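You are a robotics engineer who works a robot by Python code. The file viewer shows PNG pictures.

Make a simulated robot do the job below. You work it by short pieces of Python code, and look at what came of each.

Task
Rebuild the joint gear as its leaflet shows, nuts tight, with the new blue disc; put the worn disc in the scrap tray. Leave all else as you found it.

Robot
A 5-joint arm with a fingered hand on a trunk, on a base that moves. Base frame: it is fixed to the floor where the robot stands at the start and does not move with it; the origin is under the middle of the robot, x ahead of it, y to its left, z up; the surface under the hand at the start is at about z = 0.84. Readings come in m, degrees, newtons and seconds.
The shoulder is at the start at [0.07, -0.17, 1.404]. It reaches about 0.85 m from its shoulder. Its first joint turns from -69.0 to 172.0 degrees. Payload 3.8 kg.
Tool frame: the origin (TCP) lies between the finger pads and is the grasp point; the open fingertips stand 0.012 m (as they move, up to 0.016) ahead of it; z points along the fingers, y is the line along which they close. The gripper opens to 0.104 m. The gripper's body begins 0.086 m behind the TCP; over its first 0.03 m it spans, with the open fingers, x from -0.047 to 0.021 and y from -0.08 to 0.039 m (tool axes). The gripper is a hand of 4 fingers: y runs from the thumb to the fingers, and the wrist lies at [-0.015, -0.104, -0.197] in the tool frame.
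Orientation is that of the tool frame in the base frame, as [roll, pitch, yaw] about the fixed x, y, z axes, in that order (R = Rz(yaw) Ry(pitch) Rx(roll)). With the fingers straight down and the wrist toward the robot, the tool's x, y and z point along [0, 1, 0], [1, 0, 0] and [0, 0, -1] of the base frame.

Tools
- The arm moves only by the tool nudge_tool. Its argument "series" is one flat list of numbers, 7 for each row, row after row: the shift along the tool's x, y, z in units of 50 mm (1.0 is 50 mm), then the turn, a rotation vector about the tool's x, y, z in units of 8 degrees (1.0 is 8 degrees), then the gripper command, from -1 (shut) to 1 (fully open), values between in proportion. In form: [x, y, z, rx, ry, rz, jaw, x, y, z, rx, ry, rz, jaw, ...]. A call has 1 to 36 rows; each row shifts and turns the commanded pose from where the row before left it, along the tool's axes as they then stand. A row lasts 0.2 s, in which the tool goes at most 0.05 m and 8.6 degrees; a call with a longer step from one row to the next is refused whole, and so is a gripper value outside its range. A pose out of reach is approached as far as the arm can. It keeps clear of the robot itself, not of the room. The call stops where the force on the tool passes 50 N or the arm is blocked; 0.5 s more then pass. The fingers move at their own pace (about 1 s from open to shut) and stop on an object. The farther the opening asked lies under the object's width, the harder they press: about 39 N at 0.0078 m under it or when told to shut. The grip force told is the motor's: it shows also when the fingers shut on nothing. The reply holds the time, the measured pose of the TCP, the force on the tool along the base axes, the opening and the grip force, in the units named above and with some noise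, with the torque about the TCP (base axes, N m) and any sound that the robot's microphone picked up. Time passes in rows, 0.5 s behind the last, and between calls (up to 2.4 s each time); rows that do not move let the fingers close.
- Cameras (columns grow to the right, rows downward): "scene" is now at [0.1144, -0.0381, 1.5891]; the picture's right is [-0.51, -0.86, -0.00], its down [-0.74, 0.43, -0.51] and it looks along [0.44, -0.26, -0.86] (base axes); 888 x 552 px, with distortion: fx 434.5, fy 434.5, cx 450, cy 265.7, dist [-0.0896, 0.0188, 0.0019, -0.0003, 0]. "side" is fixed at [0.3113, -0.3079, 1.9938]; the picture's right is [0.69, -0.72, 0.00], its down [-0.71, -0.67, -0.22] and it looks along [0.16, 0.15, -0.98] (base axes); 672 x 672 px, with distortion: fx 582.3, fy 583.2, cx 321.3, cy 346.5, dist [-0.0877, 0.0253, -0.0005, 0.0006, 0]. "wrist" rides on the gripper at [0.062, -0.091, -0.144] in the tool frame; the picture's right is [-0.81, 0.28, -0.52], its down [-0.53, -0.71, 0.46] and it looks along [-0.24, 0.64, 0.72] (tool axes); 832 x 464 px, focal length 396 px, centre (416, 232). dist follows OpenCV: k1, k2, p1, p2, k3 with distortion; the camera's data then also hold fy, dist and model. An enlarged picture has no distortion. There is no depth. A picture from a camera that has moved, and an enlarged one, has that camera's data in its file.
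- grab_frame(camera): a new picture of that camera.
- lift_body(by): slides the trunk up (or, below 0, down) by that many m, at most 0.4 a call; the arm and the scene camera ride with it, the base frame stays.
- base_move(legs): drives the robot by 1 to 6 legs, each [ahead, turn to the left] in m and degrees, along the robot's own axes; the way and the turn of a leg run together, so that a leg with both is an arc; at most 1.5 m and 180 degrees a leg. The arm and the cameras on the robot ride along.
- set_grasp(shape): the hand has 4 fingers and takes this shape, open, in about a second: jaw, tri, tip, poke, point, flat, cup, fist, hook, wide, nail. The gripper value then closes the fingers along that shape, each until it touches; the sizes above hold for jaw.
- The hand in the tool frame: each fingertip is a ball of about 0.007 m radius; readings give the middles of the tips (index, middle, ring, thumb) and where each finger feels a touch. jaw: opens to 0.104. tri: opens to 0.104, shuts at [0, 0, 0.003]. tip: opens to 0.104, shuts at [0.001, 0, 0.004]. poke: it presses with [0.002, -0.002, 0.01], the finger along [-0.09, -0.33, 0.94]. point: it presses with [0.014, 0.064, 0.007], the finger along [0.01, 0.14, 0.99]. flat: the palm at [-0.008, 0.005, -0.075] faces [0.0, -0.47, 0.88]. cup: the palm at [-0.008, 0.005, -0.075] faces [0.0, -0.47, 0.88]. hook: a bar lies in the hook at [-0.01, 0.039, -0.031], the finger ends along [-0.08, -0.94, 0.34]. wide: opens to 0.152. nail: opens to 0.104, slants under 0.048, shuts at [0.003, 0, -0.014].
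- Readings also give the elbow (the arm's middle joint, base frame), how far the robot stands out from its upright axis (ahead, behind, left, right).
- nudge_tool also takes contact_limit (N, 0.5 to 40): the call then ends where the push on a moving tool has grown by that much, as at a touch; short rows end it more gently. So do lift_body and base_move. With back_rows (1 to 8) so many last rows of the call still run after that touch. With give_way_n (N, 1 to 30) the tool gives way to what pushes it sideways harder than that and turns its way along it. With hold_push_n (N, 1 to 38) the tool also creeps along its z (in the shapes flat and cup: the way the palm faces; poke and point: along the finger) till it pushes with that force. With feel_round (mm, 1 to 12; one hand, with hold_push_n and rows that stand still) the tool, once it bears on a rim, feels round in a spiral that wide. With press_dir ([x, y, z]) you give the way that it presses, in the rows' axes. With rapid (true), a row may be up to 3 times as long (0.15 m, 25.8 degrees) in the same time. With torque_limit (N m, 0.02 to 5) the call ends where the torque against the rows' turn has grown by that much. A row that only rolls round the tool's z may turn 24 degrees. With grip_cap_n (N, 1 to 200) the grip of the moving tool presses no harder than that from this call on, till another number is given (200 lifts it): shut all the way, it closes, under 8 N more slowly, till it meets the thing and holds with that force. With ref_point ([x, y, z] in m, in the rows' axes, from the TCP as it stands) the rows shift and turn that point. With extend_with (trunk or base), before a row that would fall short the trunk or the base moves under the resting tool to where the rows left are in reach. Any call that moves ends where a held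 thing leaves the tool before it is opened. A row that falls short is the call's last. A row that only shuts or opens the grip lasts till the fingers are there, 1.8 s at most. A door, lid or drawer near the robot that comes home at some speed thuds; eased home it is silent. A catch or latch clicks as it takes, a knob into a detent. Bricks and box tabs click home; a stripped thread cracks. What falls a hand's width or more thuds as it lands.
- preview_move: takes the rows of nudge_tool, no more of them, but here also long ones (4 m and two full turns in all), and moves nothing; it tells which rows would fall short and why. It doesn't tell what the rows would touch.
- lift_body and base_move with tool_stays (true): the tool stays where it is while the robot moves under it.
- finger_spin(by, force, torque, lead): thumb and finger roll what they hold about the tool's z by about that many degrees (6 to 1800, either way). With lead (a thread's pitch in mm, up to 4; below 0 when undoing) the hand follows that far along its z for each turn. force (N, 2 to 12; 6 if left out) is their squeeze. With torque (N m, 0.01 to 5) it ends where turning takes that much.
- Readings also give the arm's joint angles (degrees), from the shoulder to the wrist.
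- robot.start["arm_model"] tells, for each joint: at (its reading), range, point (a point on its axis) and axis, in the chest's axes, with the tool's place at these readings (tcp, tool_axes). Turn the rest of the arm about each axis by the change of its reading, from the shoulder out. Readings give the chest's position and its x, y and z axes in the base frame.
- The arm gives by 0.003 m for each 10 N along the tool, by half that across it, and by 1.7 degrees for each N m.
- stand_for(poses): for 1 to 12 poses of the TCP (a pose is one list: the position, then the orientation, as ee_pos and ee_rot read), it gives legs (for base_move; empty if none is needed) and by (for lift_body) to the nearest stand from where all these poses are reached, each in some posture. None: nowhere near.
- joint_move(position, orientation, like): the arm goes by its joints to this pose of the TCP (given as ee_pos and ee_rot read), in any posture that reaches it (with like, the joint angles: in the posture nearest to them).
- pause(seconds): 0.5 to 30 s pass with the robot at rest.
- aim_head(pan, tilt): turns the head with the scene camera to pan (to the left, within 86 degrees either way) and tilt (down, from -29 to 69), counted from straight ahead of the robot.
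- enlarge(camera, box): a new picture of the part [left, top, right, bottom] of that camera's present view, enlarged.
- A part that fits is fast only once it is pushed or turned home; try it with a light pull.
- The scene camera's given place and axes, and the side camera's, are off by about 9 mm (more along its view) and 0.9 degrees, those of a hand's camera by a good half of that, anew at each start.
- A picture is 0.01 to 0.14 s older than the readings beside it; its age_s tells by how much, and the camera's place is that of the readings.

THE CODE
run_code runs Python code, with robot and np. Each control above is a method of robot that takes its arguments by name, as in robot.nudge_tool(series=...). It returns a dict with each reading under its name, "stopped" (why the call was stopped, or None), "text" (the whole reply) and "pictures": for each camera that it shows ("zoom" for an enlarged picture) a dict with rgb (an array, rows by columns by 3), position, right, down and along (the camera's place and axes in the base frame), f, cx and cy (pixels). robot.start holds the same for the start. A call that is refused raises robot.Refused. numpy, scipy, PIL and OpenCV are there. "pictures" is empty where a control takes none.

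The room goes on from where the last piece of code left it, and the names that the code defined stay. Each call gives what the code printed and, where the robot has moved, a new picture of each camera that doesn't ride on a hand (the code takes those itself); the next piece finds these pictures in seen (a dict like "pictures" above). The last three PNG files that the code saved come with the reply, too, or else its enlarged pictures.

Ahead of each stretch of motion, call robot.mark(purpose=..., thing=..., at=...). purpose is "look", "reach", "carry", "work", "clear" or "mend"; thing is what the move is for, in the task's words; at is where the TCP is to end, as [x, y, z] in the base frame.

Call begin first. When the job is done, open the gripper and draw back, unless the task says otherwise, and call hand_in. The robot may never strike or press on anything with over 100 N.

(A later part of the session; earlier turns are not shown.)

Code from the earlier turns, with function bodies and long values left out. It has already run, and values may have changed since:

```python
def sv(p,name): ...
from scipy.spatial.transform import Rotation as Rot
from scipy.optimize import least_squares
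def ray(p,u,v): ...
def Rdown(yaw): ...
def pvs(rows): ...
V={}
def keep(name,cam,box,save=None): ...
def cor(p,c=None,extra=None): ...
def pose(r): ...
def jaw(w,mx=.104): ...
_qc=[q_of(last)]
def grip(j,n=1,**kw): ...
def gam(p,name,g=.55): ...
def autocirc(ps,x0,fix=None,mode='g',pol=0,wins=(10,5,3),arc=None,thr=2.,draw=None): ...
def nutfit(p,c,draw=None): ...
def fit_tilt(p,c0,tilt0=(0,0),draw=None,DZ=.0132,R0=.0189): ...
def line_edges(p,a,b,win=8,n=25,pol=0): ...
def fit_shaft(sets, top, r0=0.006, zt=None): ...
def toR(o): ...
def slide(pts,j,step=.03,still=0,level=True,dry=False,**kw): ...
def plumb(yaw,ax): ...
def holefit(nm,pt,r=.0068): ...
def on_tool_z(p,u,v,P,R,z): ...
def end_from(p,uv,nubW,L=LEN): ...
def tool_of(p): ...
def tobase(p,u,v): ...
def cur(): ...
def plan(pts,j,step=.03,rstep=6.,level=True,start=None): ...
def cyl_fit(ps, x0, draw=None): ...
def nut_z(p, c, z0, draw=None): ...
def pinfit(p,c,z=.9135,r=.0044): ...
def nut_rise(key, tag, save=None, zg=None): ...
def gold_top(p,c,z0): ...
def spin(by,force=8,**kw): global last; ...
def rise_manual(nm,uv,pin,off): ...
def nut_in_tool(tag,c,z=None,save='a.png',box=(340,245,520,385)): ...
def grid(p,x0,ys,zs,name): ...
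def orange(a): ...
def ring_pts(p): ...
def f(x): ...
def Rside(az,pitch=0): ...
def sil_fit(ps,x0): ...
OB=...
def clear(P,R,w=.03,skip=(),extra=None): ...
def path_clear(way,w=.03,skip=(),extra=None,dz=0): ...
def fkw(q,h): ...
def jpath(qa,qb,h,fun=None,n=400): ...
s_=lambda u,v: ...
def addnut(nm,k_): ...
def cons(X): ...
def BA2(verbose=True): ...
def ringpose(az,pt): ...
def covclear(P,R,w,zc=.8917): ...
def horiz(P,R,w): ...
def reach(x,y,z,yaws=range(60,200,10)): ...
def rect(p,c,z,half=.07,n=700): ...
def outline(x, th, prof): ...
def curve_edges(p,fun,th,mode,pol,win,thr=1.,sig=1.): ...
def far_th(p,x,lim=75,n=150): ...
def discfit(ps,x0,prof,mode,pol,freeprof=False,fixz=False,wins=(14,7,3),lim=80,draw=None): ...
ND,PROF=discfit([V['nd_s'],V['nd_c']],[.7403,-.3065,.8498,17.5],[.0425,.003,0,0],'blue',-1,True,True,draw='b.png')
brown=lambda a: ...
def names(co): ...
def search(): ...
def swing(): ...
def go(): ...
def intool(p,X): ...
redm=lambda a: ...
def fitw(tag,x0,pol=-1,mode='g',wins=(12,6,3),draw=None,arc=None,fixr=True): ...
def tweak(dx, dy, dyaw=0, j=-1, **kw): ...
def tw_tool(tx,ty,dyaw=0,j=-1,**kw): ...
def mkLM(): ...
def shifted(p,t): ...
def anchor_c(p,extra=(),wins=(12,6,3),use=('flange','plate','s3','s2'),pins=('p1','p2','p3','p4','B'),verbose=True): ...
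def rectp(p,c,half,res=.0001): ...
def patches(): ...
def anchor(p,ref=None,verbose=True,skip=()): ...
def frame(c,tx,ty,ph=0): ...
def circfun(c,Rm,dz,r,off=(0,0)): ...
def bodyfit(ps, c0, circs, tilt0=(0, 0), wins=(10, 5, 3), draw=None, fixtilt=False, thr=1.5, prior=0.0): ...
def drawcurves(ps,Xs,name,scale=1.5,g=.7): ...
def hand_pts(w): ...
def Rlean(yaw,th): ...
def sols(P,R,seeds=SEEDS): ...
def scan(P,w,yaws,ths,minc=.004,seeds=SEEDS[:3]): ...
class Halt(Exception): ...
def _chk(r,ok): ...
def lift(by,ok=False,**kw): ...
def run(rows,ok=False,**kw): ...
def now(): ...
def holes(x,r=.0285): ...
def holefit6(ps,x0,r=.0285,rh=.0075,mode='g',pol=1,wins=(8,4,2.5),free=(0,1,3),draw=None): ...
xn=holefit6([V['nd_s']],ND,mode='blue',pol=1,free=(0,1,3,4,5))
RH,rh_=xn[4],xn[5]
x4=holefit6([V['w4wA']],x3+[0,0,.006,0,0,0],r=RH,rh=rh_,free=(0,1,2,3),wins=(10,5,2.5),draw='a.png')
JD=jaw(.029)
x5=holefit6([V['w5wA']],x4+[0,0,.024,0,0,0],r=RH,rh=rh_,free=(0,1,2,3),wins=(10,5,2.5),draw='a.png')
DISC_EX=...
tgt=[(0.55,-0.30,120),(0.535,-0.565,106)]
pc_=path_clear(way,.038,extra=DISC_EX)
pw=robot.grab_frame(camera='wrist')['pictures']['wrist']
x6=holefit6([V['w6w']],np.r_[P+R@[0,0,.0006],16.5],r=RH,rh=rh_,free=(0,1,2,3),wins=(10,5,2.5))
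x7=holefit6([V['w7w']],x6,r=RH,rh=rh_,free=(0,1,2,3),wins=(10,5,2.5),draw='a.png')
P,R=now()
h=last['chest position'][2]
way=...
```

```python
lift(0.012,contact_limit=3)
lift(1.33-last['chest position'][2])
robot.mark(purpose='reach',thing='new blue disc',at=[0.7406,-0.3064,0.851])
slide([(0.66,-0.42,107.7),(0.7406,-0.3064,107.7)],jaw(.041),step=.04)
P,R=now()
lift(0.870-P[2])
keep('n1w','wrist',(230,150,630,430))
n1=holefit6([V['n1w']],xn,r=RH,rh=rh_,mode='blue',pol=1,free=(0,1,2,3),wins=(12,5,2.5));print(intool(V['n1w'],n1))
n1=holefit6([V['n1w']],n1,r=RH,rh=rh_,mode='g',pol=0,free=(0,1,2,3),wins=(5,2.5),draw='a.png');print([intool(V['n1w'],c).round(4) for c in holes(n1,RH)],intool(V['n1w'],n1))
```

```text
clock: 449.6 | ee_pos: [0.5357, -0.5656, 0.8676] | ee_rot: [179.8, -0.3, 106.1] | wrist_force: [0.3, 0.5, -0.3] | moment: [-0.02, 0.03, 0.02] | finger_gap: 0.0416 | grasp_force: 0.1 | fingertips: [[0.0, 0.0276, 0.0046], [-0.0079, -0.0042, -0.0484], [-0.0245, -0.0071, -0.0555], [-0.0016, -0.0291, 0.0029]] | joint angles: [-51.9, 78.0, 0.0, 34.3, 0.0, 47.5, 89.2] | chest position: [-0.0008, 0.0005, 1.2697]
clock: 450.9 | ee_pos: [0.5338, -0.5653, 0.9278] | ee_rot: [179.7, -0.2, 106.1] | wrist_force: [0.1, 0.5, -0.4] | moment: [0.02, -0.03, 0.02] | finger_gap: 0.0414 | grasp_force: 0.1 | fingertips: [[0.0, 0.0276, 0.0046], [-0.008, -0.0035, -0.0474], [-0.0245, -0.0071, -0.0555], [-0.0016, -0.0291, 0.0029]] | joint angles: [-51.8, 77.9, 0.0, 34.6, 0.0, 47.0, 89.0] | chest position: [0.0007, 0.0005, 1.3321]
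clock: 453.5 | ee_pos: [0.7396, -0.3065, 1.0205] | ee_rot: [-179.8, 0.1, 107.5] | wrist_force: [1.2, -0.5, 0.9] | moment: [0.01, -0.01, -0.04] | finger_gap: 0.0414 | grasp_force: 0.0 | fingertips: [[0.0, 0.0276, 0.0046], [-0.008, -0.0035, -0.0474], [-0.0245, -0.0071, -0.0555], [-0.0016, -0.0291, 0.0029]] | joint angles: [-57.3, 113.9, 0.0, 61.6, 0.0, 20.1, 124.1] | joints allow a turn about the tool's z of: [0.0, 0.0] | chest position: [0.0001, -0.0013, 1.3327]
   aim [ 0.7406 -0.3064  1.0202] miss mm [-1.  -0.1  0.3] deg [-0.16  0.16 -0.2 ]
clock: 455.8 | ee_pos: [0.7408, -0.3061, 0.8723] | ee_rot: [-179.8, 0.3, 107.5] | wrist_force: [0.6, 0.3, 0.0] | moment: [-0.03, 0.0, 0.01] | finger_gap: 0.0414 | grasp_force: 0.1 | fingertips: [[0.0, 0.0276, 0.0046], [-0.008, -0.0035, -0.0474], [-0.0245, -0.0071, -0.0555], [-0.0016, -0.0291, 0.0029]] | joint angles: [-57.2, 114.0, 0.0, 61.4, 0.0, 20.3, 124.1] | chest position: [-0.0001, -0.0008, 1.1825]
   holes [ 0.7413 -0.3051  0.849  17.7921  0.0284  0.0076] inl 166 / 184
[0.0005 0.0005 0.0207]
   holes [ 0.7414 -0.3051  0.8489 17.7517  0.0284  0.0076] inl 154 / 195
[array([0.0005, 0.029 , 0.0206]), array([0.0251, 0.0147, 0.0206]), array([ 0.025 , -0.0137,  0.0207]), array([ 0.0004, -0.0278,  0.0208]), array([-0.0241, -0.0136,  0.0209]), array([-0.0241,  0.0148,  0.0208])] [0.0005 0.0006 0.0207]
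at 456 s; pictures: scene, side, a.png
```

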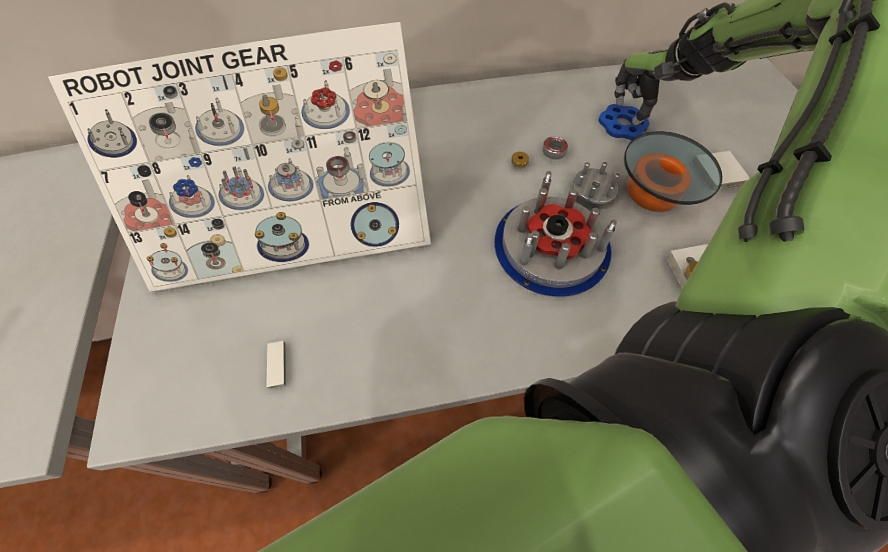

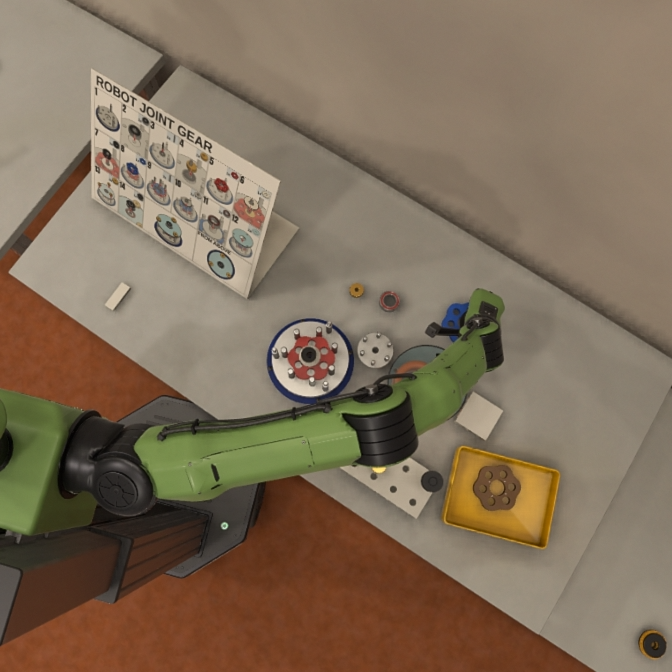

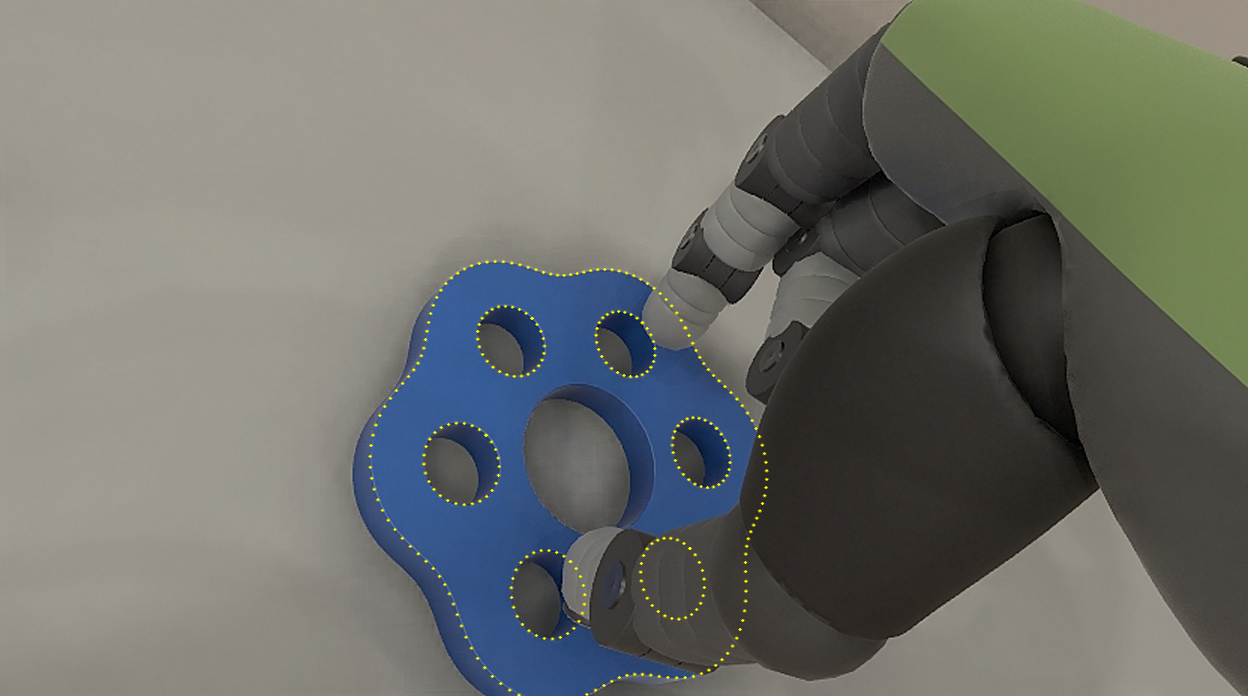

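```python
dz=tw_tool(.0004,.0010,j=jaw(.0398))
lift(-0.0202-dz,contact_limit=5,ok=True)
keep('n2w','wrist',(230,150,630,430))
n2=holefit6([V['n2w']],n1,r=RH,rh=rh_,mode='blue',pol=1,free=(0,1,2,3),wins=(12,5,2.5),draw='a.png');print(intool(V['n2w'],n2))
```

```text
tweak dz mm 0.95
clock: 456.3 | ee_pos: [0.7408, -0.3059, 0.8726] | ee_rot: [-179.8, 0.2, 107.5] | wrist_force: [-0.8, -0.8, 0.3] | moment: [-0.04, -0.02, 0.0] | finger_gap: 0.0408 | grasp_force: 0.1 | fingertips: [[0.0001, 0.0262, 0.0039], [-0.008, -0.0035, -0.0474], [-0.0245, -0.0071, -0.0555], [-0.0005, -0.0285, 0.003]] | joint angles: [-57.2, 114.0, 0.0, 61.4, 0.0, 20.5, 124.1] | joints allow a turn about the tool's z of: [0.0, 0.0] | chest position: [0.0001, -0.001, 1.1825]
clock: 458.3 | ee_pos: [0.7411, -0.3055, 0.8535] | ee_rot: [-179.8, 0.3, 107.5] | wrist_force: [-0.2, 0.1, 2.1] | moment: [0.01, 0.05, -0.01] | finger_gap: 0.0405 | grasp_force: 0.1 | fingertips: [[0.0001, 0.0262, 0.0039], [-0.008, -0.0035, -0.0474], [-0.0245, -0.0071, -0.0555], [0.0002, -0.0281, 0.0027]] | touch: [[-0.0017, 0.0215, 0.0033], -, -, [0.0007, -0.0279, 0.0043]] | joint angles: [-57.3, 114.2, 0.0, 61.1, 0.0, 20.6, 124.3] | chest position: [0.0019, 0.0004, 1.161]
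   holes [ 0.7413 -0.3065  0.8491 17.6005  0.0284  0.0076] inl 115 / 134
[-0.0001  0.0001  0.002 ]
at 458 s; pictures: scene, side, a.png
```

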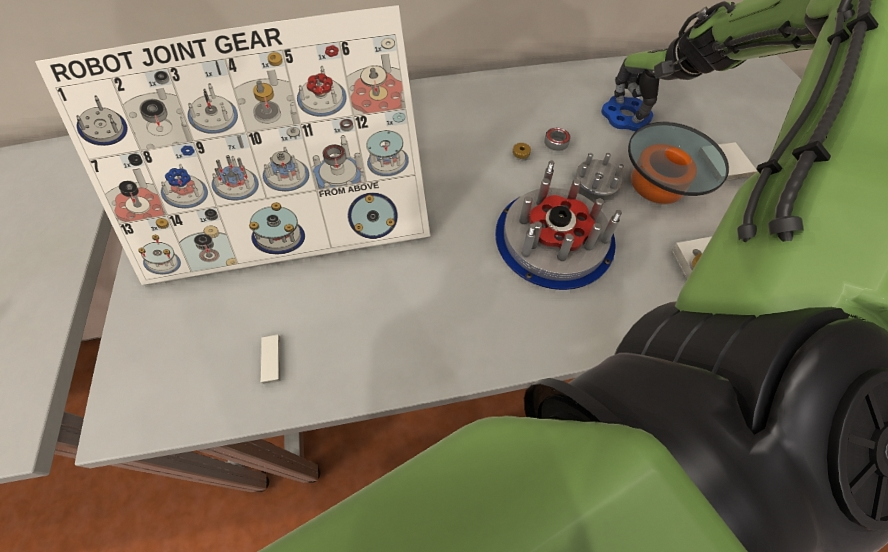

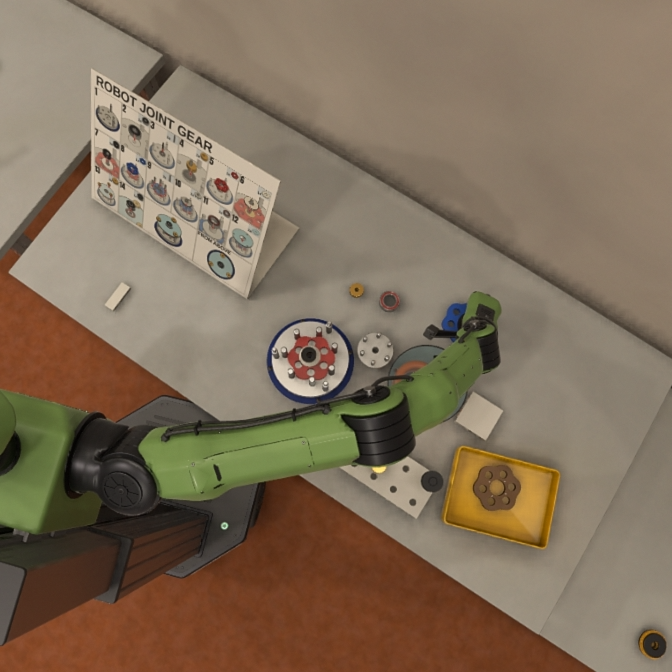

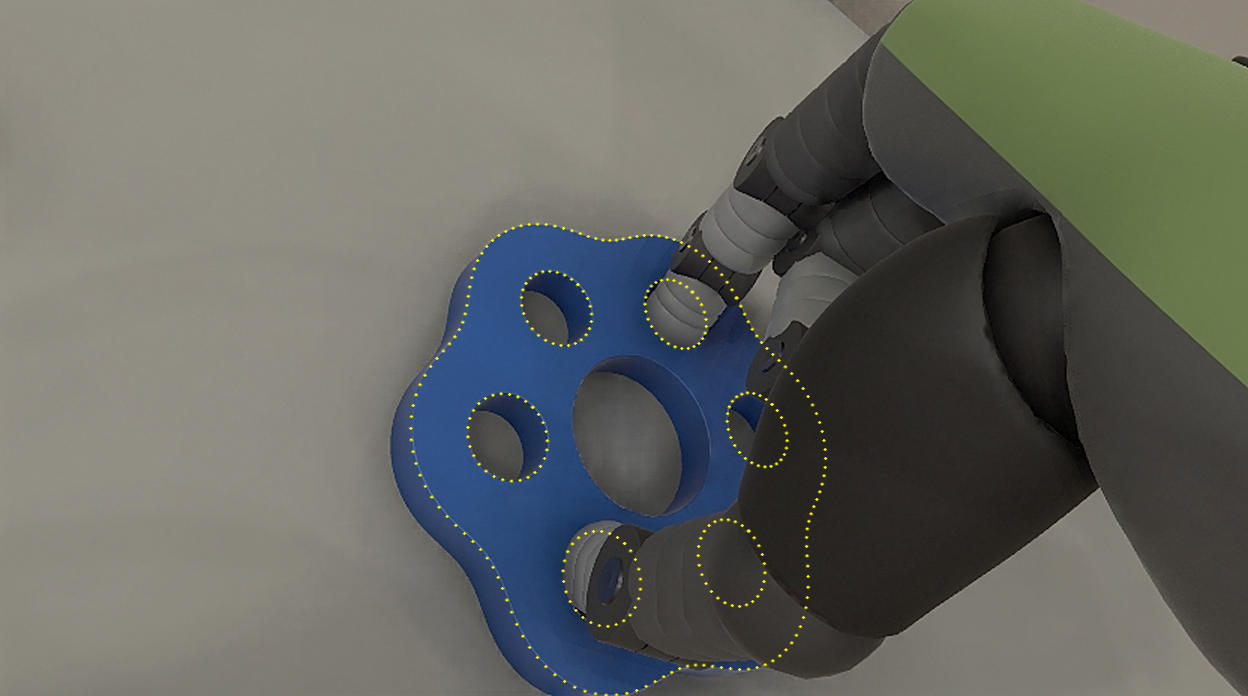

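```python
lift(-0.001)
grip(JD,2,grip_cap_n=7)
keep('n3w','wrist',(230,150,630,430))
n3=holefit6([V['n3w']],n2,r=RH,rh=rh_,mode='blue',pol=1,free=(0,1,2,3),wins=(12,5,2.5));print(intool(V['n3w'],n3))
keep('r3s','side',(262,312,358,408));keep('r3c','scene',(487,160,627,295))
V['r3cA']=anchor_c(V['r3c'],use=('flange','plate','s0','s2','s3'));V['r2cA']=anchor_c(V['r2c'],use=('flange','plate','s0','s2','s3'))
CAM=autocirc([V['r3s']],[.4684,-.128,.8951,.0149],fix={2:.8951},pol=1,wins=(8,4,2),arc=(-50,130))
autocirc([V['r3s'],V['r3cA'],V['r2cA']],CAM,pol=1,wins=(4,2),arc=(-70,90))
WASH=autocirc([V['r3s'],V['r3cA'],V['r2cA']],[.468,-.131,.885,.021],mode='red',pol=1,wins=(8,4,2))
RD=holefit6([V['r3s'],V['r3cA'],V['r2cA']],[.469,-.134,.882,41.5],r=RH,rh=rh_,mode='red',pol=1,free=(0,1,2,3),wins=(10,5,2.5))
th_=np.linspace(0,2*np.pi,150)
drawcurves([V['r3s'],V['r3cA']],[outline(RD[:4]+[0,0,0,30],th_,PROF),circfun(CAM[:3],np.eye(3),0,CAM[3])(th_[::3]),circfun(WASH[:3],np.eye(3),0,WASH[3])(th_[::3])]+[circfun(c,np.eye(3),0,rh_)(th_[::6]) for c in holes(RD,RH)],'a.png')
```

```text
clock: 459.1 | ee_pos: [0.7408, -0.3055, 0.8531] | ee_rot: [-179.8, 0.4, 107.5] | wrist_force: [0.4, -0.2, 3.3] | moment: [-0.03, 0.08, 0.0] | finger_gap: 0.0388 | grasp_force: 0.2 | fingertips: [[0.0001, 0.0262, 0.0039], [-0.008, -0.0035, -0.0474], [-0.0245, -0.0071, -0.0555], [-0.0001, -0.0263, 0.0032]] | touch: [[0.0021, 0.0284, 0.006], -, -, [-0.0006, -0.0287, 0.0044]] | joint angles: [-57.3, 114.2, 0.0, 61.2, 0.0, 20.5, 124.3] | chest position: [0.0018, 0.0004, 1.161]
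clock: 460.2 | ee_pos: [0.7421, -0.3057, 0.8522] | ee_rot: [-180.0, 0.3, 107.5] | wrist_force: [-0.4, -0.2, 2.5] | mean force: [0.08, -0.44, 2.83] | moment: [0.0, -0.05, 0.0] | finger_gap: 0.039 | grasp_force: 7.1 | fingertips: [[-0.0001, 0.0262, 0.0036], [-0.0075, -0.0036, -0.0531], [-0.0253, -0.0074, -0.0615], [0.0015, -0.0259, 0.0027]] | touch: [[0.0005, 0.0232, 0.0058], -, -, [0.001, -0.0212, 0.0031]] | joint angles: [-57.2, 114.1, 0.0, 61.6, 0.0, 20.0, 124.1] | joints allow a turn about the tool's z of: [0.0, 0.0] | chest position: [0.0018, 0.0002, 1.161]
   holes [ 0.7426 -0.3039  0.8502 17.2638  0.0284  0.0076] inl 98 / 125
[0.0001 0.0016 0.0009]
   t mm [ 0.07 -0.91  1.91] [(28, 84, 0.03), (68, 82, -0.03), (2, 7, -0.46), (3, 11, -0.12), (2, 11, -0.09)]
   t mm [ 0.08 -0.53 -0.33] [(56, 87, 0.07), (11, 66, 0.33), (11, 20, -0.0), (21, 30, -0.02), (19, 30, 0.08)]
   circ [ 0.4684 -0.128   0.8951  0.0149] inliers 120 / 120
   circ [ 0.4681 -0.1283  0.8965  0.015 ] inliers 238 / 281
   circ [ 0.4686 -0.1307  0.8861  0.0211] inliers 141 / 236
   holes [ 0.4687 -0.1345  0.8849 41.8304  0.0284  0.0076] inl 372 / 491
at 460 s; pictures: scene, side, a.png
```

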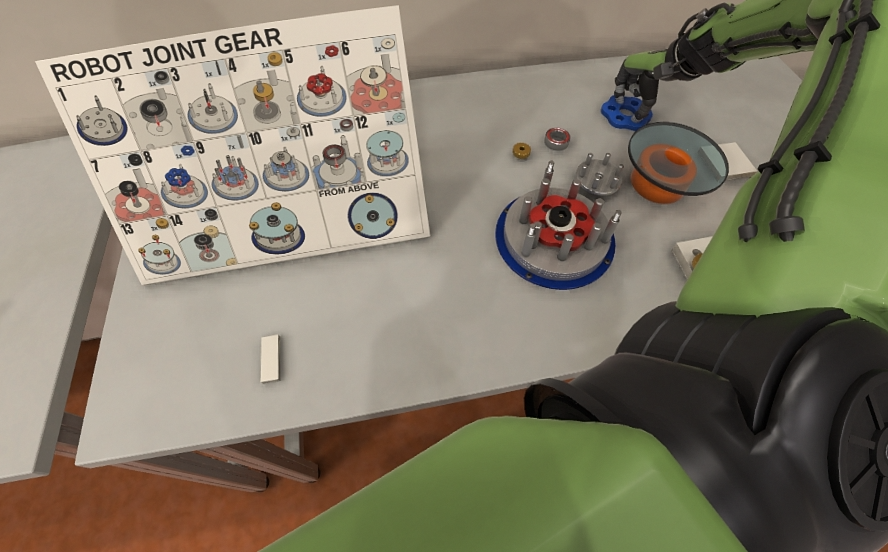

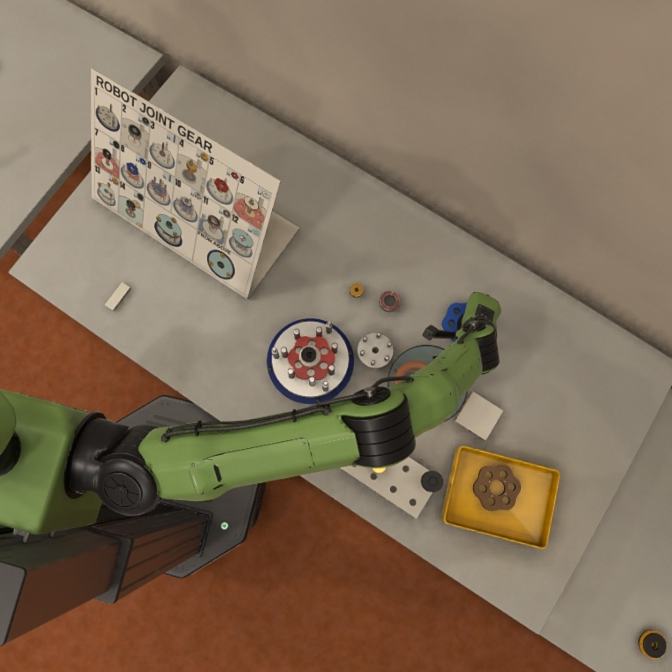

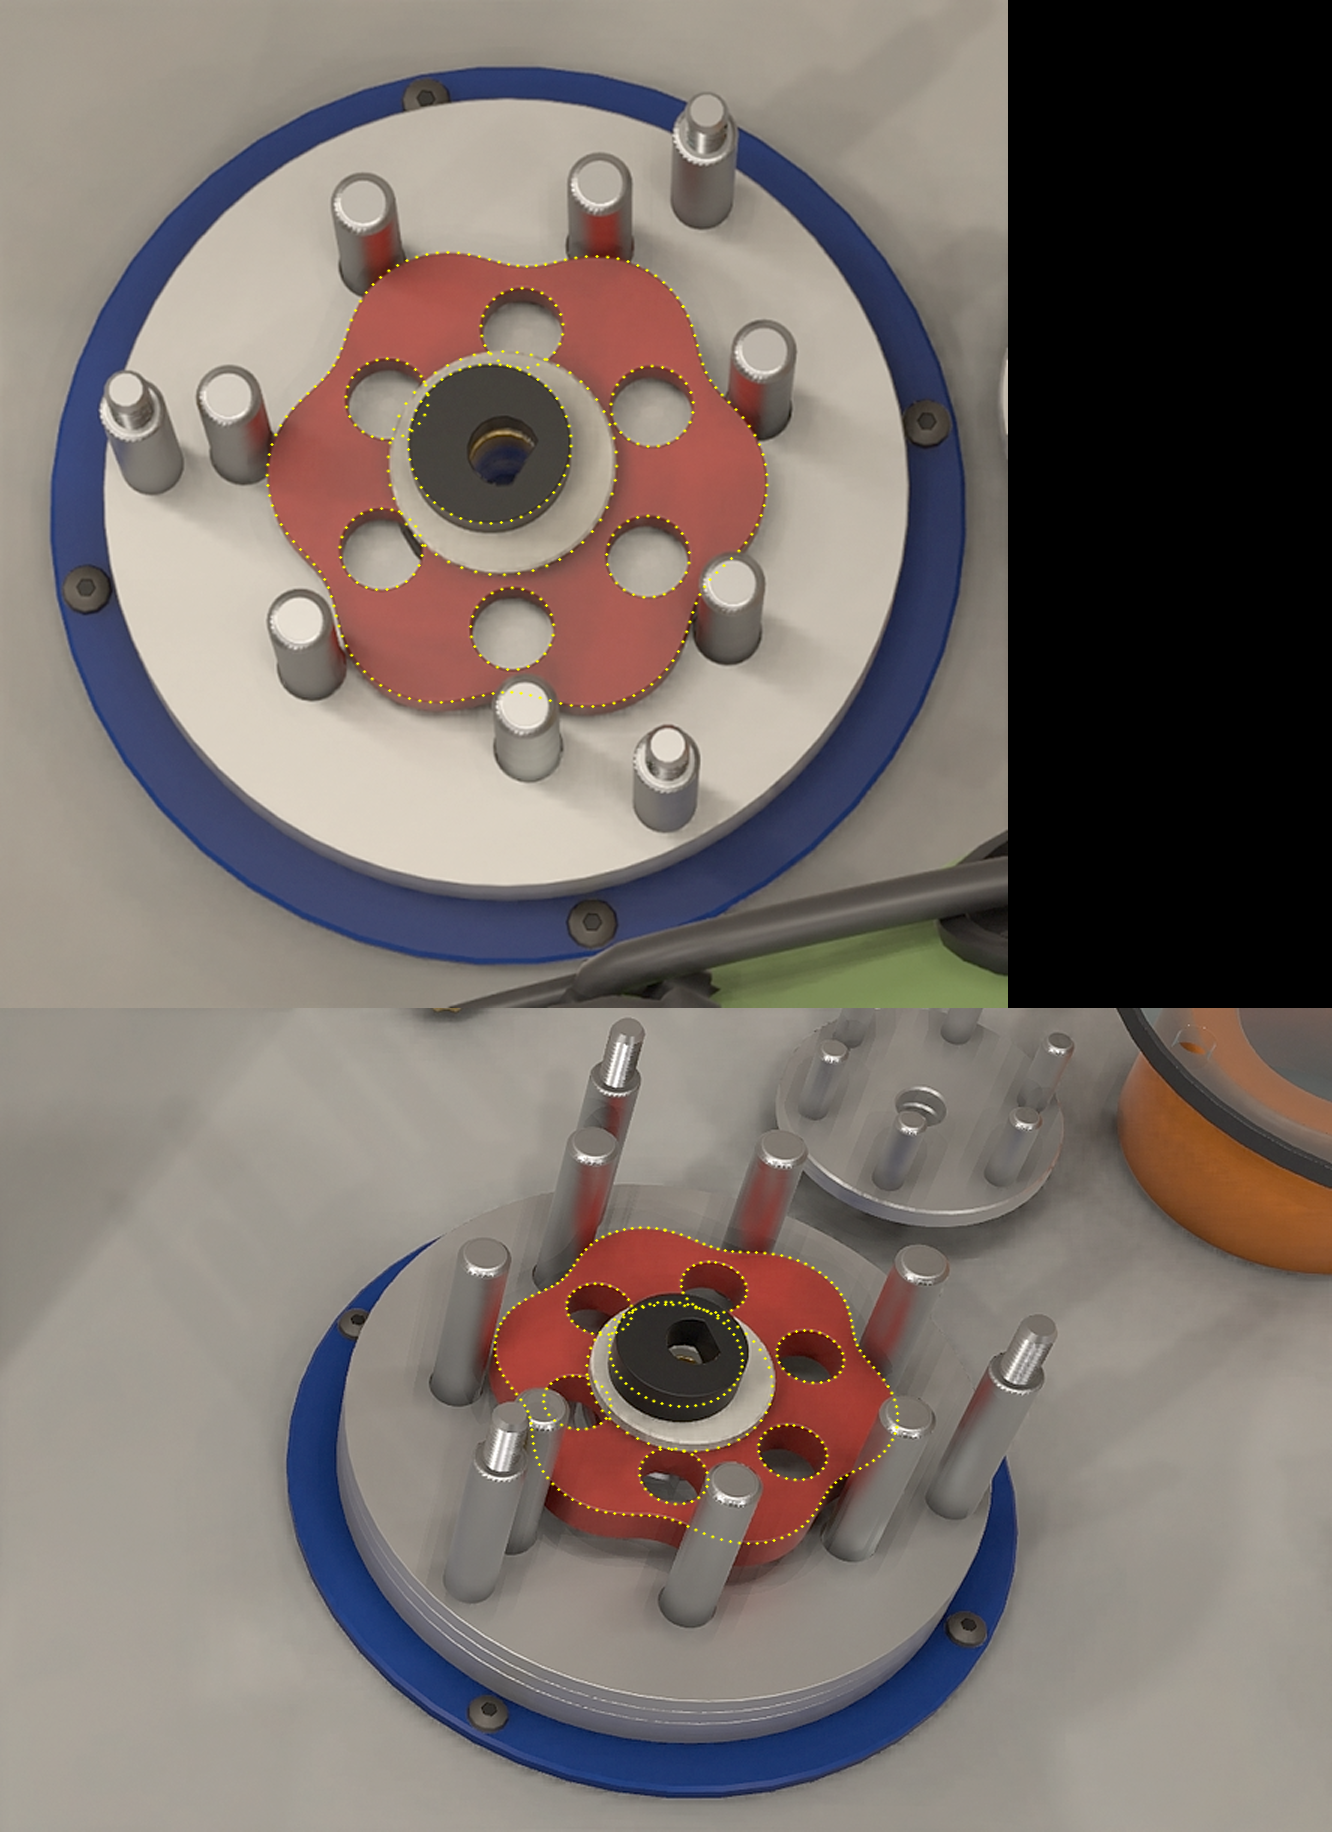

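```python
robot.mark(purpose='carry',thing='new blue disc',at=[0.4684,-0.128,0.897])
def disc6(ps,x0,wins=(8,4,2),draw=None,mode='g',verbose=True):
    # x: cx,cy,cz,phase deg,tx,ty (rad)
    x=np.array(x0,float);cs=[(np.array([RH*np.cos(a),RH*np.sin(a)]),rh_) for a in np.radians(np.arange(6)*60)]+[(np.zeros(2),.0153)]
    rad=lambda t:PROF[0]+sum(PROF[k]*np.cos(6*k*t) for k in range(1,len(PROF)))
    for w in wins:
        c,Rm=frame(x[:3],x[4],x[5],np.radians(x[3]));O=[];D=[];K=[]
        for p in ps:
            q=cor(p)
            for i,(off,r) in enumerate(cs):
                for u,v in curve_edges(p,circfun(c,Rm,0,r,off),np.linspace(0,2*np.pi,int(r*5000),endpoint=False),mode,0,w,thr=1.2):
                    o,d=ray(q,u,v);O.append(o);D.append(d);K.append(i)
            fo=lambda t:c+np.c_[rad(t)*np.cos(t),rad(t)*np.sin(t),0*t]@Rm.T
            for u,v in curve_edges(p,fo,np.linspace(0,2*np.pi,200,endpoint=False),mode,0,min(w,5),thr=1.2):
                o,d=ray(q,u,v);O.append(o);D.append(d);K.append(7)
        O,D,K=map(np.array,(O,D,K));C=np.array([k[0] for k in cs]+[np.zeros(2)])[K];Rr=np.array([k[1] for k in cs]+[0])[K]
        def f(y):
            c,Rm=frame(y[:3],y[4],y[5],np.radians(y[3]));o=(O-c)@Rm;d=D@Rm;Q=(o-d*(o[:,2]/d[:,2])[:,None])[:,:2]
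            return (np.linalg.norm(Q-C,axis=1)-np.where(K==7,rad(np.arctan2(Q[:,1],Q[:,0])),Rr))*1000
        s=least_squares(f,x,x_scale=[.001,.001,.001,1,.02,.02],loss='cauchy',f_scale=.03*w+.02);x=s.x
    if verbose: print('   disc',x[:3].round(4),'phase',x[3].round(2),'tilt',np.degrees(x[4:]).round(2),'inl',int((np.abs(s.fun)<.15).sum()),'/',len(s.fun),'tool',intool(ps[0],x).round(4) if ps[0]['cam']=='wrist' else '')
    if draw:
        c,Rm=frame(x[:3],x[4],x[5],np.radians(x[3]));th=np.linspace(0,2*np.pi,150)
        drawcurves(ps,[circfun(c,Rm,0,r,off)(th[::5]) for off,r in cs]+[c+np.c_[rad(th)*np.cos(th),rad(th)*np.sin(th),0*th]@Rm.T],draw)
    return x
disc6([V['n2w']],np.r_[n2[:4],0,0]);disc6([V['n3w']],np.r_[n3[:4],0,0]);disc6([V['w5wA']],np.r_[x5[:4],0,0]);disc6([V['w4wA']],np.r_[x4[:4],0,0])
lift(0.012)
keep('n4w','wrist',(230,150,630,430));P,R=tool_of(V['n4w'])
n4=disc6([V['n4w']],np.r_[P+R@[0,.001,.001],17.4,0,0],wins=(12,6,3,2),draw='a.png')
P,R=now();h=last['chest position'][2]
for hh in (1.37,1.38):
    rows,way=plan([(0.60,-0.20,120),(CAM[0],CAM[1],131.5)],JD,step=.035,start=(P+[0,0,hh-h],R));print(hh,path_clear(way,.04,extra=DISC_EX),np.round([w[0][2] for w in way],3),_qc[0].round(0))
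```

```text
disc [ 0.7412 -0.3065  0.8491] phase 17.55 tilt [-0.08  0.09] inl 208 / 310 tool [-0.0001  0.      0.0019]
   disc [ 0.7425 -0.3039  0.8503] phase 17.13 tilt [-0.21  0.1 ] inl 230 / 325 tool [0.0001 0.0015 0.0008]
   disc [ 0.4692 -0.1279  0.9245] phase 41.93 tilt [-0.02 -0.5 ] inl 280 / 342 tool [-0.0002 -0.0001  0.0011]
   disc [ 0.4681 -0.128   0.9006] phase 40.85 tilt [-0.03  0.06] inl 280 / 333 tool [0.0003 0.0002 0.0012]
clock: 461.1 | ee_pos: [0.7416, -0.3075, 0.8636] | ee_rot: [-179.9, 0.2, 107.5] | wrist_force: [0.2, 0.0, -0.2] | moment: [0.01, 0.03, 0.0] | finger_gap: 0.039 | grasp_force: 7.5 | fingertips: [[-0.0001, 0.0262, 0.0036], [-0.0072, -0.0032, -0.0583], [-0.0252, -0.0049, -0.0647], [0.0015, -0.0259, 0.0027]] | touch: [[0.0001, 0.0225, 0.004], -, -, [0.001, -0.0205, 0.0027]] | joint angles: [-57.2, 114.0, 0.0, 61.5, 0.0, 20.1, 124.1] | chest position: [0.0002, -0.0005, 1.1736]
   disc [ 0.7438 -0.306   0.8605] phase 17.03 tilt [0.1  0.18] inl 237 / 322 tool [0.0001 0.0016 0.001 ]
1.37 {'gear': 0.015, 'studA': 0.001, 'studB': 0.014, 'studC': 0.019} [1.038 1.02  1.005 0.993 0.983 0.974 0.967 0.961 0.953 0.947 0.943 0.942 0.944] [-53.  91. 123. -26.  82.]
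1.38 {'gear': 0.025, 'studA': 0.011, 'studB': 0.02, 'studC': 0.024} [1.048 1.03  1.015 1.003 0.993 0.984 0.977 0.971 0.963 0.957 0.953 0.952 0.954] [-53.  91. 123. -26.  82.]
at 461 s; pictures: scene, side, a.png
```

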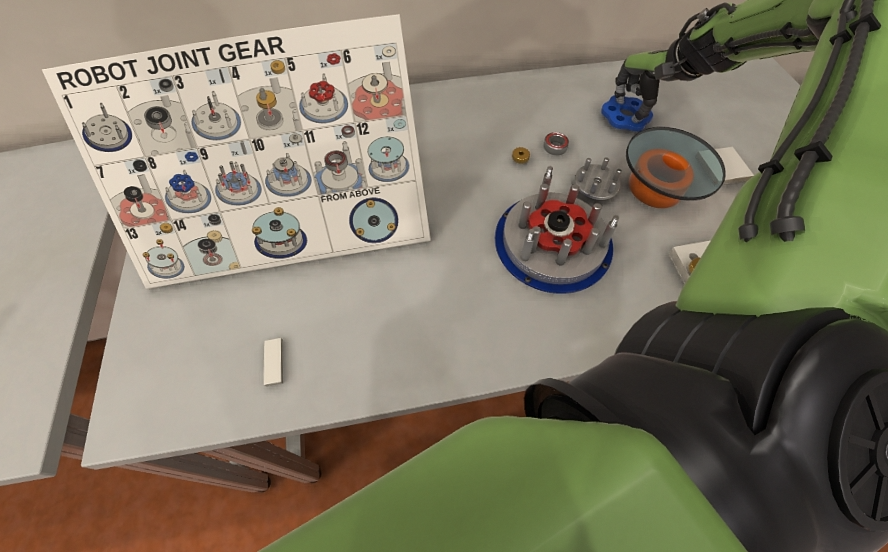

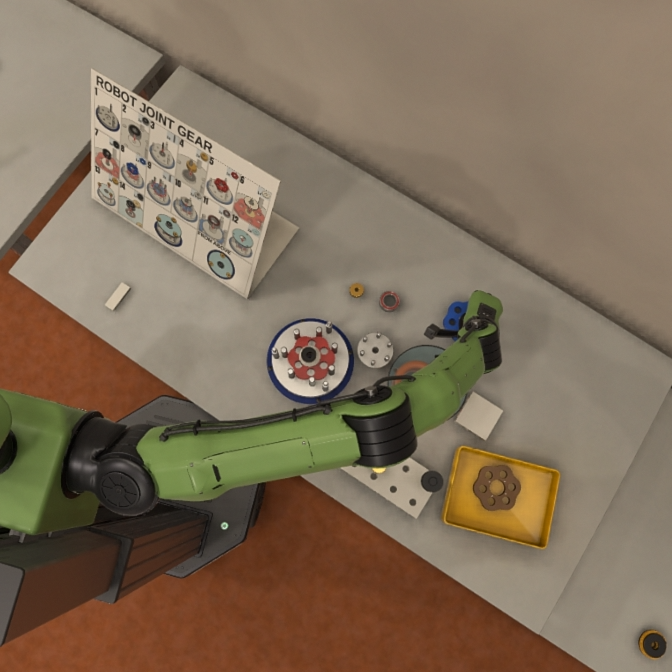

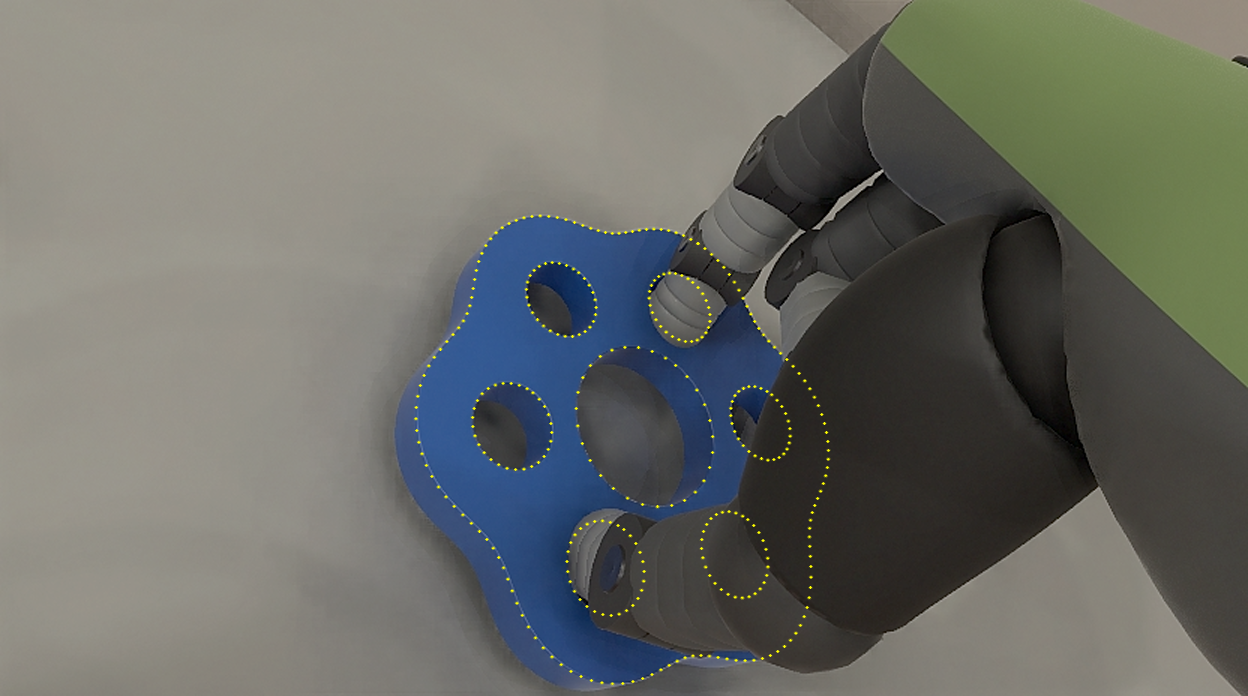

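```python
lift(1.385-h)
slide([(0.60,-0.20,120),(0.4673,-0.1291,131.9)],JD,step=.035)
P,R=now()
lift(0.9285-P[2])
keep('n5w','wrist',(230,150,630,430));V['n5wA']=anchor(V['n5w'],V['w5wA']);anchor(V['n5w'],V['w4wA']);anchor(V['n5w'],V['w1wA']);P,R=tool_of(V['n5wA'])
n5=disc6([V['n5wA']],np.r_[P+R@[0,.0016,.001],41.5,0,0],wins=(10,5,3,2),draw='a.png')
keep('n5c','scene',(480,225,605,335));V['n5cA']=anchor_c(V['n5c'],use=('flange','plate','s0','s2','s3'));gam(V['n5c'],'b.png',.7)
```

```text
clock: 464.1 | ee_pos: [0.7417, -0.3059, 1.0726] | ee_rot: [-179.8, 0.1, 107.6] | wrist_force: [0.3, -0.7, -1.0] | moment: [0.02, 0.01, -0.02] | finger_gap: 0.034 | grasp_force: 7.3 | fingertips: [[-0.0001, 0.0262, 0.0036], [-0.0082, -0.0024, -0.0578], [-0.0244, -0.0037, -0.0658], [-0.0009, -0.026, 0.0035]] | touch: [[0.0003, 0.0211, 0.0038], -, -, [-0.0011, -0.0212, 0.0032]] | joint angles: [-57.1, 114.0, 0.0, 61.6, 0.0, 20.2, 124.1] | chest position: [-0.0006, 0.0003, 1.3831]
clock: 465.8 | ee_pos: [0.6416, -0.2325, 0.9928] | ee_rot: [-179.9, 0.3, 116.0] | wrist_force: [-0.2, 0.2, -0.1] | moment: [0.02, 0.0, -0.01] | finger_gap: 0.0351 | grasp_force: 6.8 | fingertips: [[-0.0001, 0.0262, 0.0036], [-0.0082, -0.0024, -0.0578], [-0.0244, -0.0037, -0.0658], [-0.0003, -0.0262, 0.0036]] | touch: [[-0.0006, 0.0212, 0.004], -, -, [-0.0004, -0.0201, 0.0025]] | joint angles: [-53.9, 105.4, 0.0, 89.2, 0.0, -2.1, 108.5] | out of reach, approached as far as the arm can: row 6 (row 6: the arm can't take that pose from this posture; short by 0.012 m and 1.0 degrees) | joints allow a turn about the tool's z of: [0.0, 0.0] | chest position: [0.0008, 0.0007, 1.3832]
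   aim [ 0.4673 -0.1291  0.9532] miss mm [ 174.3 -103.4   39.6] deg [ -0.31  -0.08 -15.9 ]
clock: 467.1 | ee_pos: [0.6434, -0.2337, 0.9285] | ee_rot: [-179.8, 0.3, 116.0] | wrist_force: [0.2, -0.2, -1.2] | moment: [0.04, 0.02, 0.0] | finger_gap: 0.0351 | grasp_force: 7.2 | fingertips: [[-0.0001, 0.0262, 0.0036], [-0.0082, -0.0024, -0.0578], [-0.0244, -0.0037, -0.0658], [-0.0003, -0.0262, 0.0036]] | touch: [[-0.0006, 0.0215, 0.0034], -, -, [-0.0004, -0.0211, 0.0031]] | joint angles: [-53.9, 105.5, 0.0, 89.1, 0.0, -2.0, 108.6] | chest position: [0.0003, -0.0005, 1.3206]
Traceback (most recent call last):
  File "code145", line 5, in <module>
    keep('n5w','wrist',(230,150,630,430));V['n5wA']=anchor(V['n5w'],V['w5wA']);anchor(V['n5w'],V['w4wA']);anchor(V['n5w'],V['w1wA']);P,R=tool_of(V['n5wA'])
                                                    ~~~~~~^^^^^^^^^^^^^^^^^^^^
  File "code122", line 27, in anchor
    s=least_squares(lambda y:np.r_[(M@y-b)*1000,(t+y)*60],np.zeros(3),x_scale=.001,loss='soft_l1',f_scale=.08);t=t+s.x
  File "code122", line 27, in <lambda>
    s=least_squares(lambda y:np.r_[(M@y-b)*1000,(t+y)*60],np.zeros(3),x_scale=.001,loss='soft_l1',f_scale=.08);t=t+s.x
                                    ~^~
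ValueError: matmul: Input operand 1 has a mismatch in its core dimension 0, with gufunc signature (n?,k),(k,m?)->(n?,m?) (size 3 is different from 0)
at 467 s; pictures: scene, side, 568_zoom.png
```

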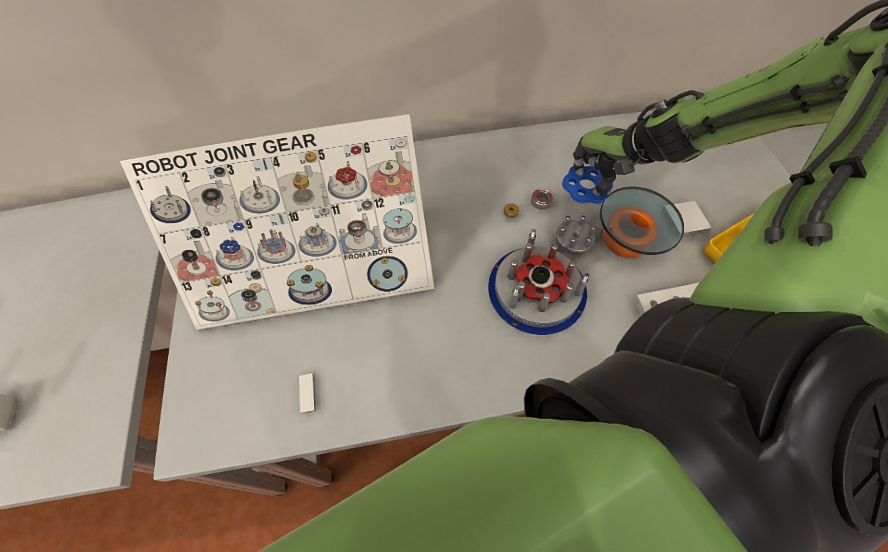

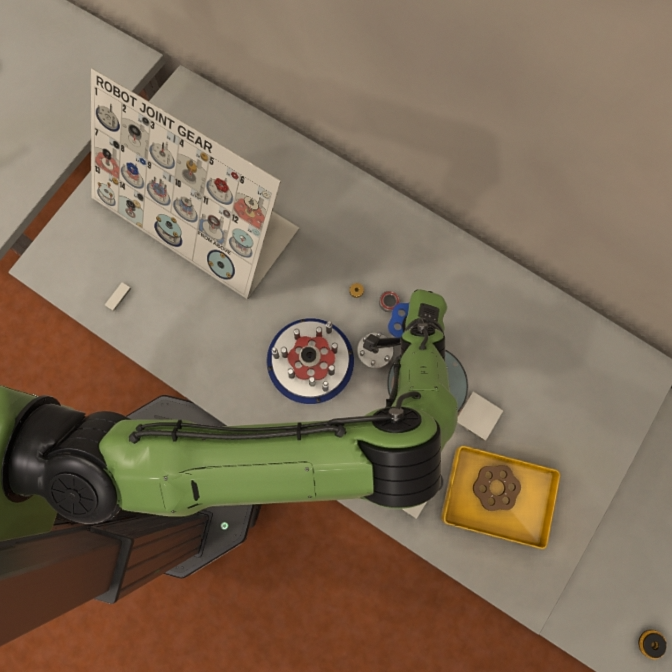

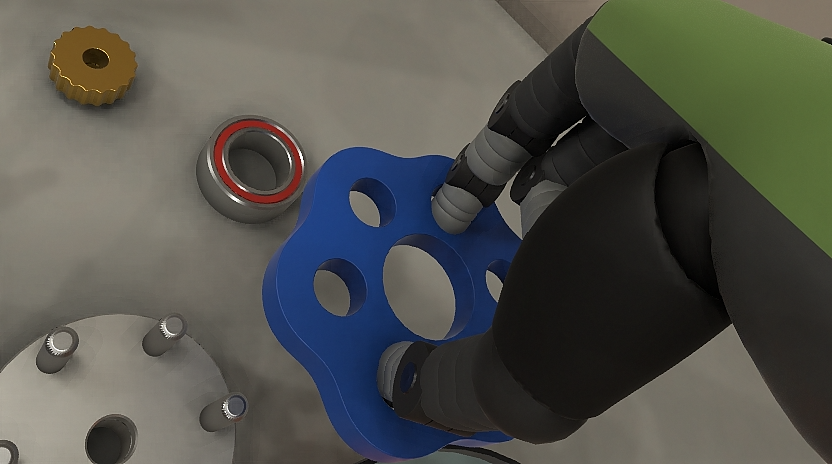

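```python
def _chk(r,ok):
    s=r.get('stopped')
    if s and (not ok or 'left the tool' in str(s)): raise Halt(s)
    if 'out of reach' in r['text']: raise Halt('fell short')
    return r
def slide(pts,j,step=.03,still=0,level=True,dry=False,**kw):
    rows,way=plan(pts,j,step,level=level); rows+=[[0,0,0,0,0,0,rows[-1][6]]]*still
    pv=pvs(rows)
    if dry or pv!='None':
        print(len(rows),'rows',np.array([w[0] for w in way]).round(3).tolist(),_qc[0].round(1),pv)
        if dry: return
        raise Halt('preview: '+pv)
    r=run(rows,**kw); print('   aim',np.array(way[-1][0]),'miss mm',((np.array(r['ee_pos'])-way[-1][0])*1000).round(1),'deg',np.degrees(Rot.from_matrix(pose(r)[1]@way[-1][1].T).as_rotvec()).round(2)); return r
P,R=tool_of(V['n5w']);n5=disc6([V['n5w']],np.r_[P+R@[0,.001,.001],25.6,0,0],wins=(10,5,3,2))
nt=intool(V['n5w'],n5);dph=n5[3]-(last['ee_rot'][2]-90);print(nt,dph)
yw=131.5-dph;T=CAM[:2]-(Rdown(yw)@nt)[:2];print(T,yw)
P,R=now();h=last['chest position'][2]
rows,way=plan([(T[0],T[1],yw)],JD,step=.035,start=(P+[0,0,1.385-h],R));pc_=path_clear(way,.04,extra=DISC_EX);print(pc_);assert min(pc_.values())>.009
lift(1.385-h)
slide([(T[0],T[1],yw)],JD,step=.035)
P,R=now();assert np.hypot(*(P[:2]-T))<.004
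lift(0.9285-P[2])
keep('n5w','wrist',(230,150,630,430));keep('n5c','scene',(480,225,605,335));gam(V['n5c'],'b.png',.7)
V['n5wA']=anchor(V['n5w'],V['w5wA']);anchor(V['n5w'],V['w4wA']);anchor(V['n5w'],V['w1wA']);P,R=tool_of(V['n5wA'])
n5=disc6([V['n5wA']],np.r_[P+R@nt,41.5,0,0],wins=(10,5,3,2),draw='a.png')
```

```text
disc [ 0.6438 -0.2333  0.9267] phase 25.53 tilt [-0.26 -0.01] inl 229 / 311 tool [-0.      0.0011  0.0017]
[-0.      0.0011  0.0017] -0.47295441177350384
[ 0.4675 -0.1287] 131.97295441177351
{'gear': 0.029, 'studA': 0.016, 'studB': 0.024, 'studC': 0.025}
clock: 468.5 | ee_pos: [0.6422, -0.2337, 0.9931] | ee_rot: [-179.8, 0.3, 116.0] | wrist_force: [0.8, -0.2, -1.3] | moment: [0.0, -0.03, 0.01] | finger_gap: 0.0351 | grasp_force: 7.0 | fingertips: [[-0.0001, 0.0262, 0.0036], [-0.0082, -0.0024, -0.0578], [-0.0244, -0.0037, -0.0658], [-0.0003, -0.0262, 0.0036]] | touch: [[0.0002, 0.0214, 0.0041], -, -, [0.0007, -0.0216, 0.0025]] | joint angles: [-53.9, 105.4, 0.0, 89.2, 0.0, -2.0, 108.5] | chest position: [0.0003, -0.001, 1.3836]
clock: 470.4 | ee_pos: [0.4677, -0.1282, 0.9619] | ee_rot: [-179.8, -0.3, 131.6] | wrist_force: [0.6, 0.9, -0.8] | moment: [-0.01, 0.04, 0.01] | finger_gap: 0.0351 | grasp_force: 6.9 | fingertips: [[-0.0001, 0.0262, 0.0036], [-0.0082, -0.0024, -0.0578], [-0.0244, -0.0037, -0.0658], [-0.0003, -0.0262, 0.0036]] | touch: [[-0.0002, 0.0209, 0.0047], -, -, [0.0002, -0.0208, 0.0031]] | joint angles: [-53.6, 91.1, 0.0, 122.7, 0.0, -25.5, 81.8] | joints allow a turn about the tool's z of: [0.0, 0.0] | chest position: [0.0005, -0.0006, 1.3838]
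   aim [ 0.4675 -0.1287  0.9592] miss mm [0.2 0.5 2.7] deg [ 0.09  0.35 -0.37]
clock: 471.5 | ee_pos: [0.4676, -0.1275, 0.9291] | ee_rot: [-179.8, -0.4, 131.7] | wrist_force: [0.5, -0.6, -0.9] | moment: [-0.02, 0.0, 0.03] | finger_gap: 0.0354 | grasp_force: 6.6 | fingertips: [[-0.0001, 0.0262, 0.0036], [-0.0082, -0.0024, -0.0578], [-0.0244, -0.0037, -0.0658], [-0.0003, -0.0262, 0.0036]] | touch: [[-0.0001, 0.0209, 0.004], -, -, [-0.0004, -0.0209, 0.0036]] | joint angles: [-53.6, 91.2, 0.0, 122.6, 0.0, -25.3, 81.9] | chest position: [-0.0008, -0.0002, 1.3536]
   anchor t [ 0.06 -0.58 -0.45] TCP [ 0.4679 -0.128   0.9279] [('s3', 0.97, 0.01), ('B', 0.92, 0.07), ('Bs', 0.94, 0.03), ('Bb', 0.98, 0.03), ('p2', 0.96, 0.03), ('p3', 0.97, 0.02), ('p3b', 0.97, 0.03)]
   anchor t [-0.05 -0.55  0.13] TCP [ 0.4678 -0.1279  0.9284] [('s3', 0.95, 0.17), ('Bs', 0.85, 0.12), ('Bb', 0.97, 0.11), ('p2', 0.81, 0.07), ('p3', 0.86, 0.41), ('p3b', 0.96, 0.1)]
   anchor t [-0.06 -0.53 -0.01] TCP [ 0.4678 -0.1279  0.9283] [('s3', 0.96, 0.13), ('Bs', 0.92, 0.09), ('Bb', 0.98, 0.02), ('p2', 0.77, 0.12), ('p3', 0.88, 0.54), ('p3b', 0.95, 0.14)]
   disc [ 0.4689 -0.1274  0.926 ] phase 41.94 tilt [-0.    0.39] inl 227 / 333 tool [-0.0002  0.0011  0.0018]
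at 471 s; pictures: scene, side, b.png, a.png
```

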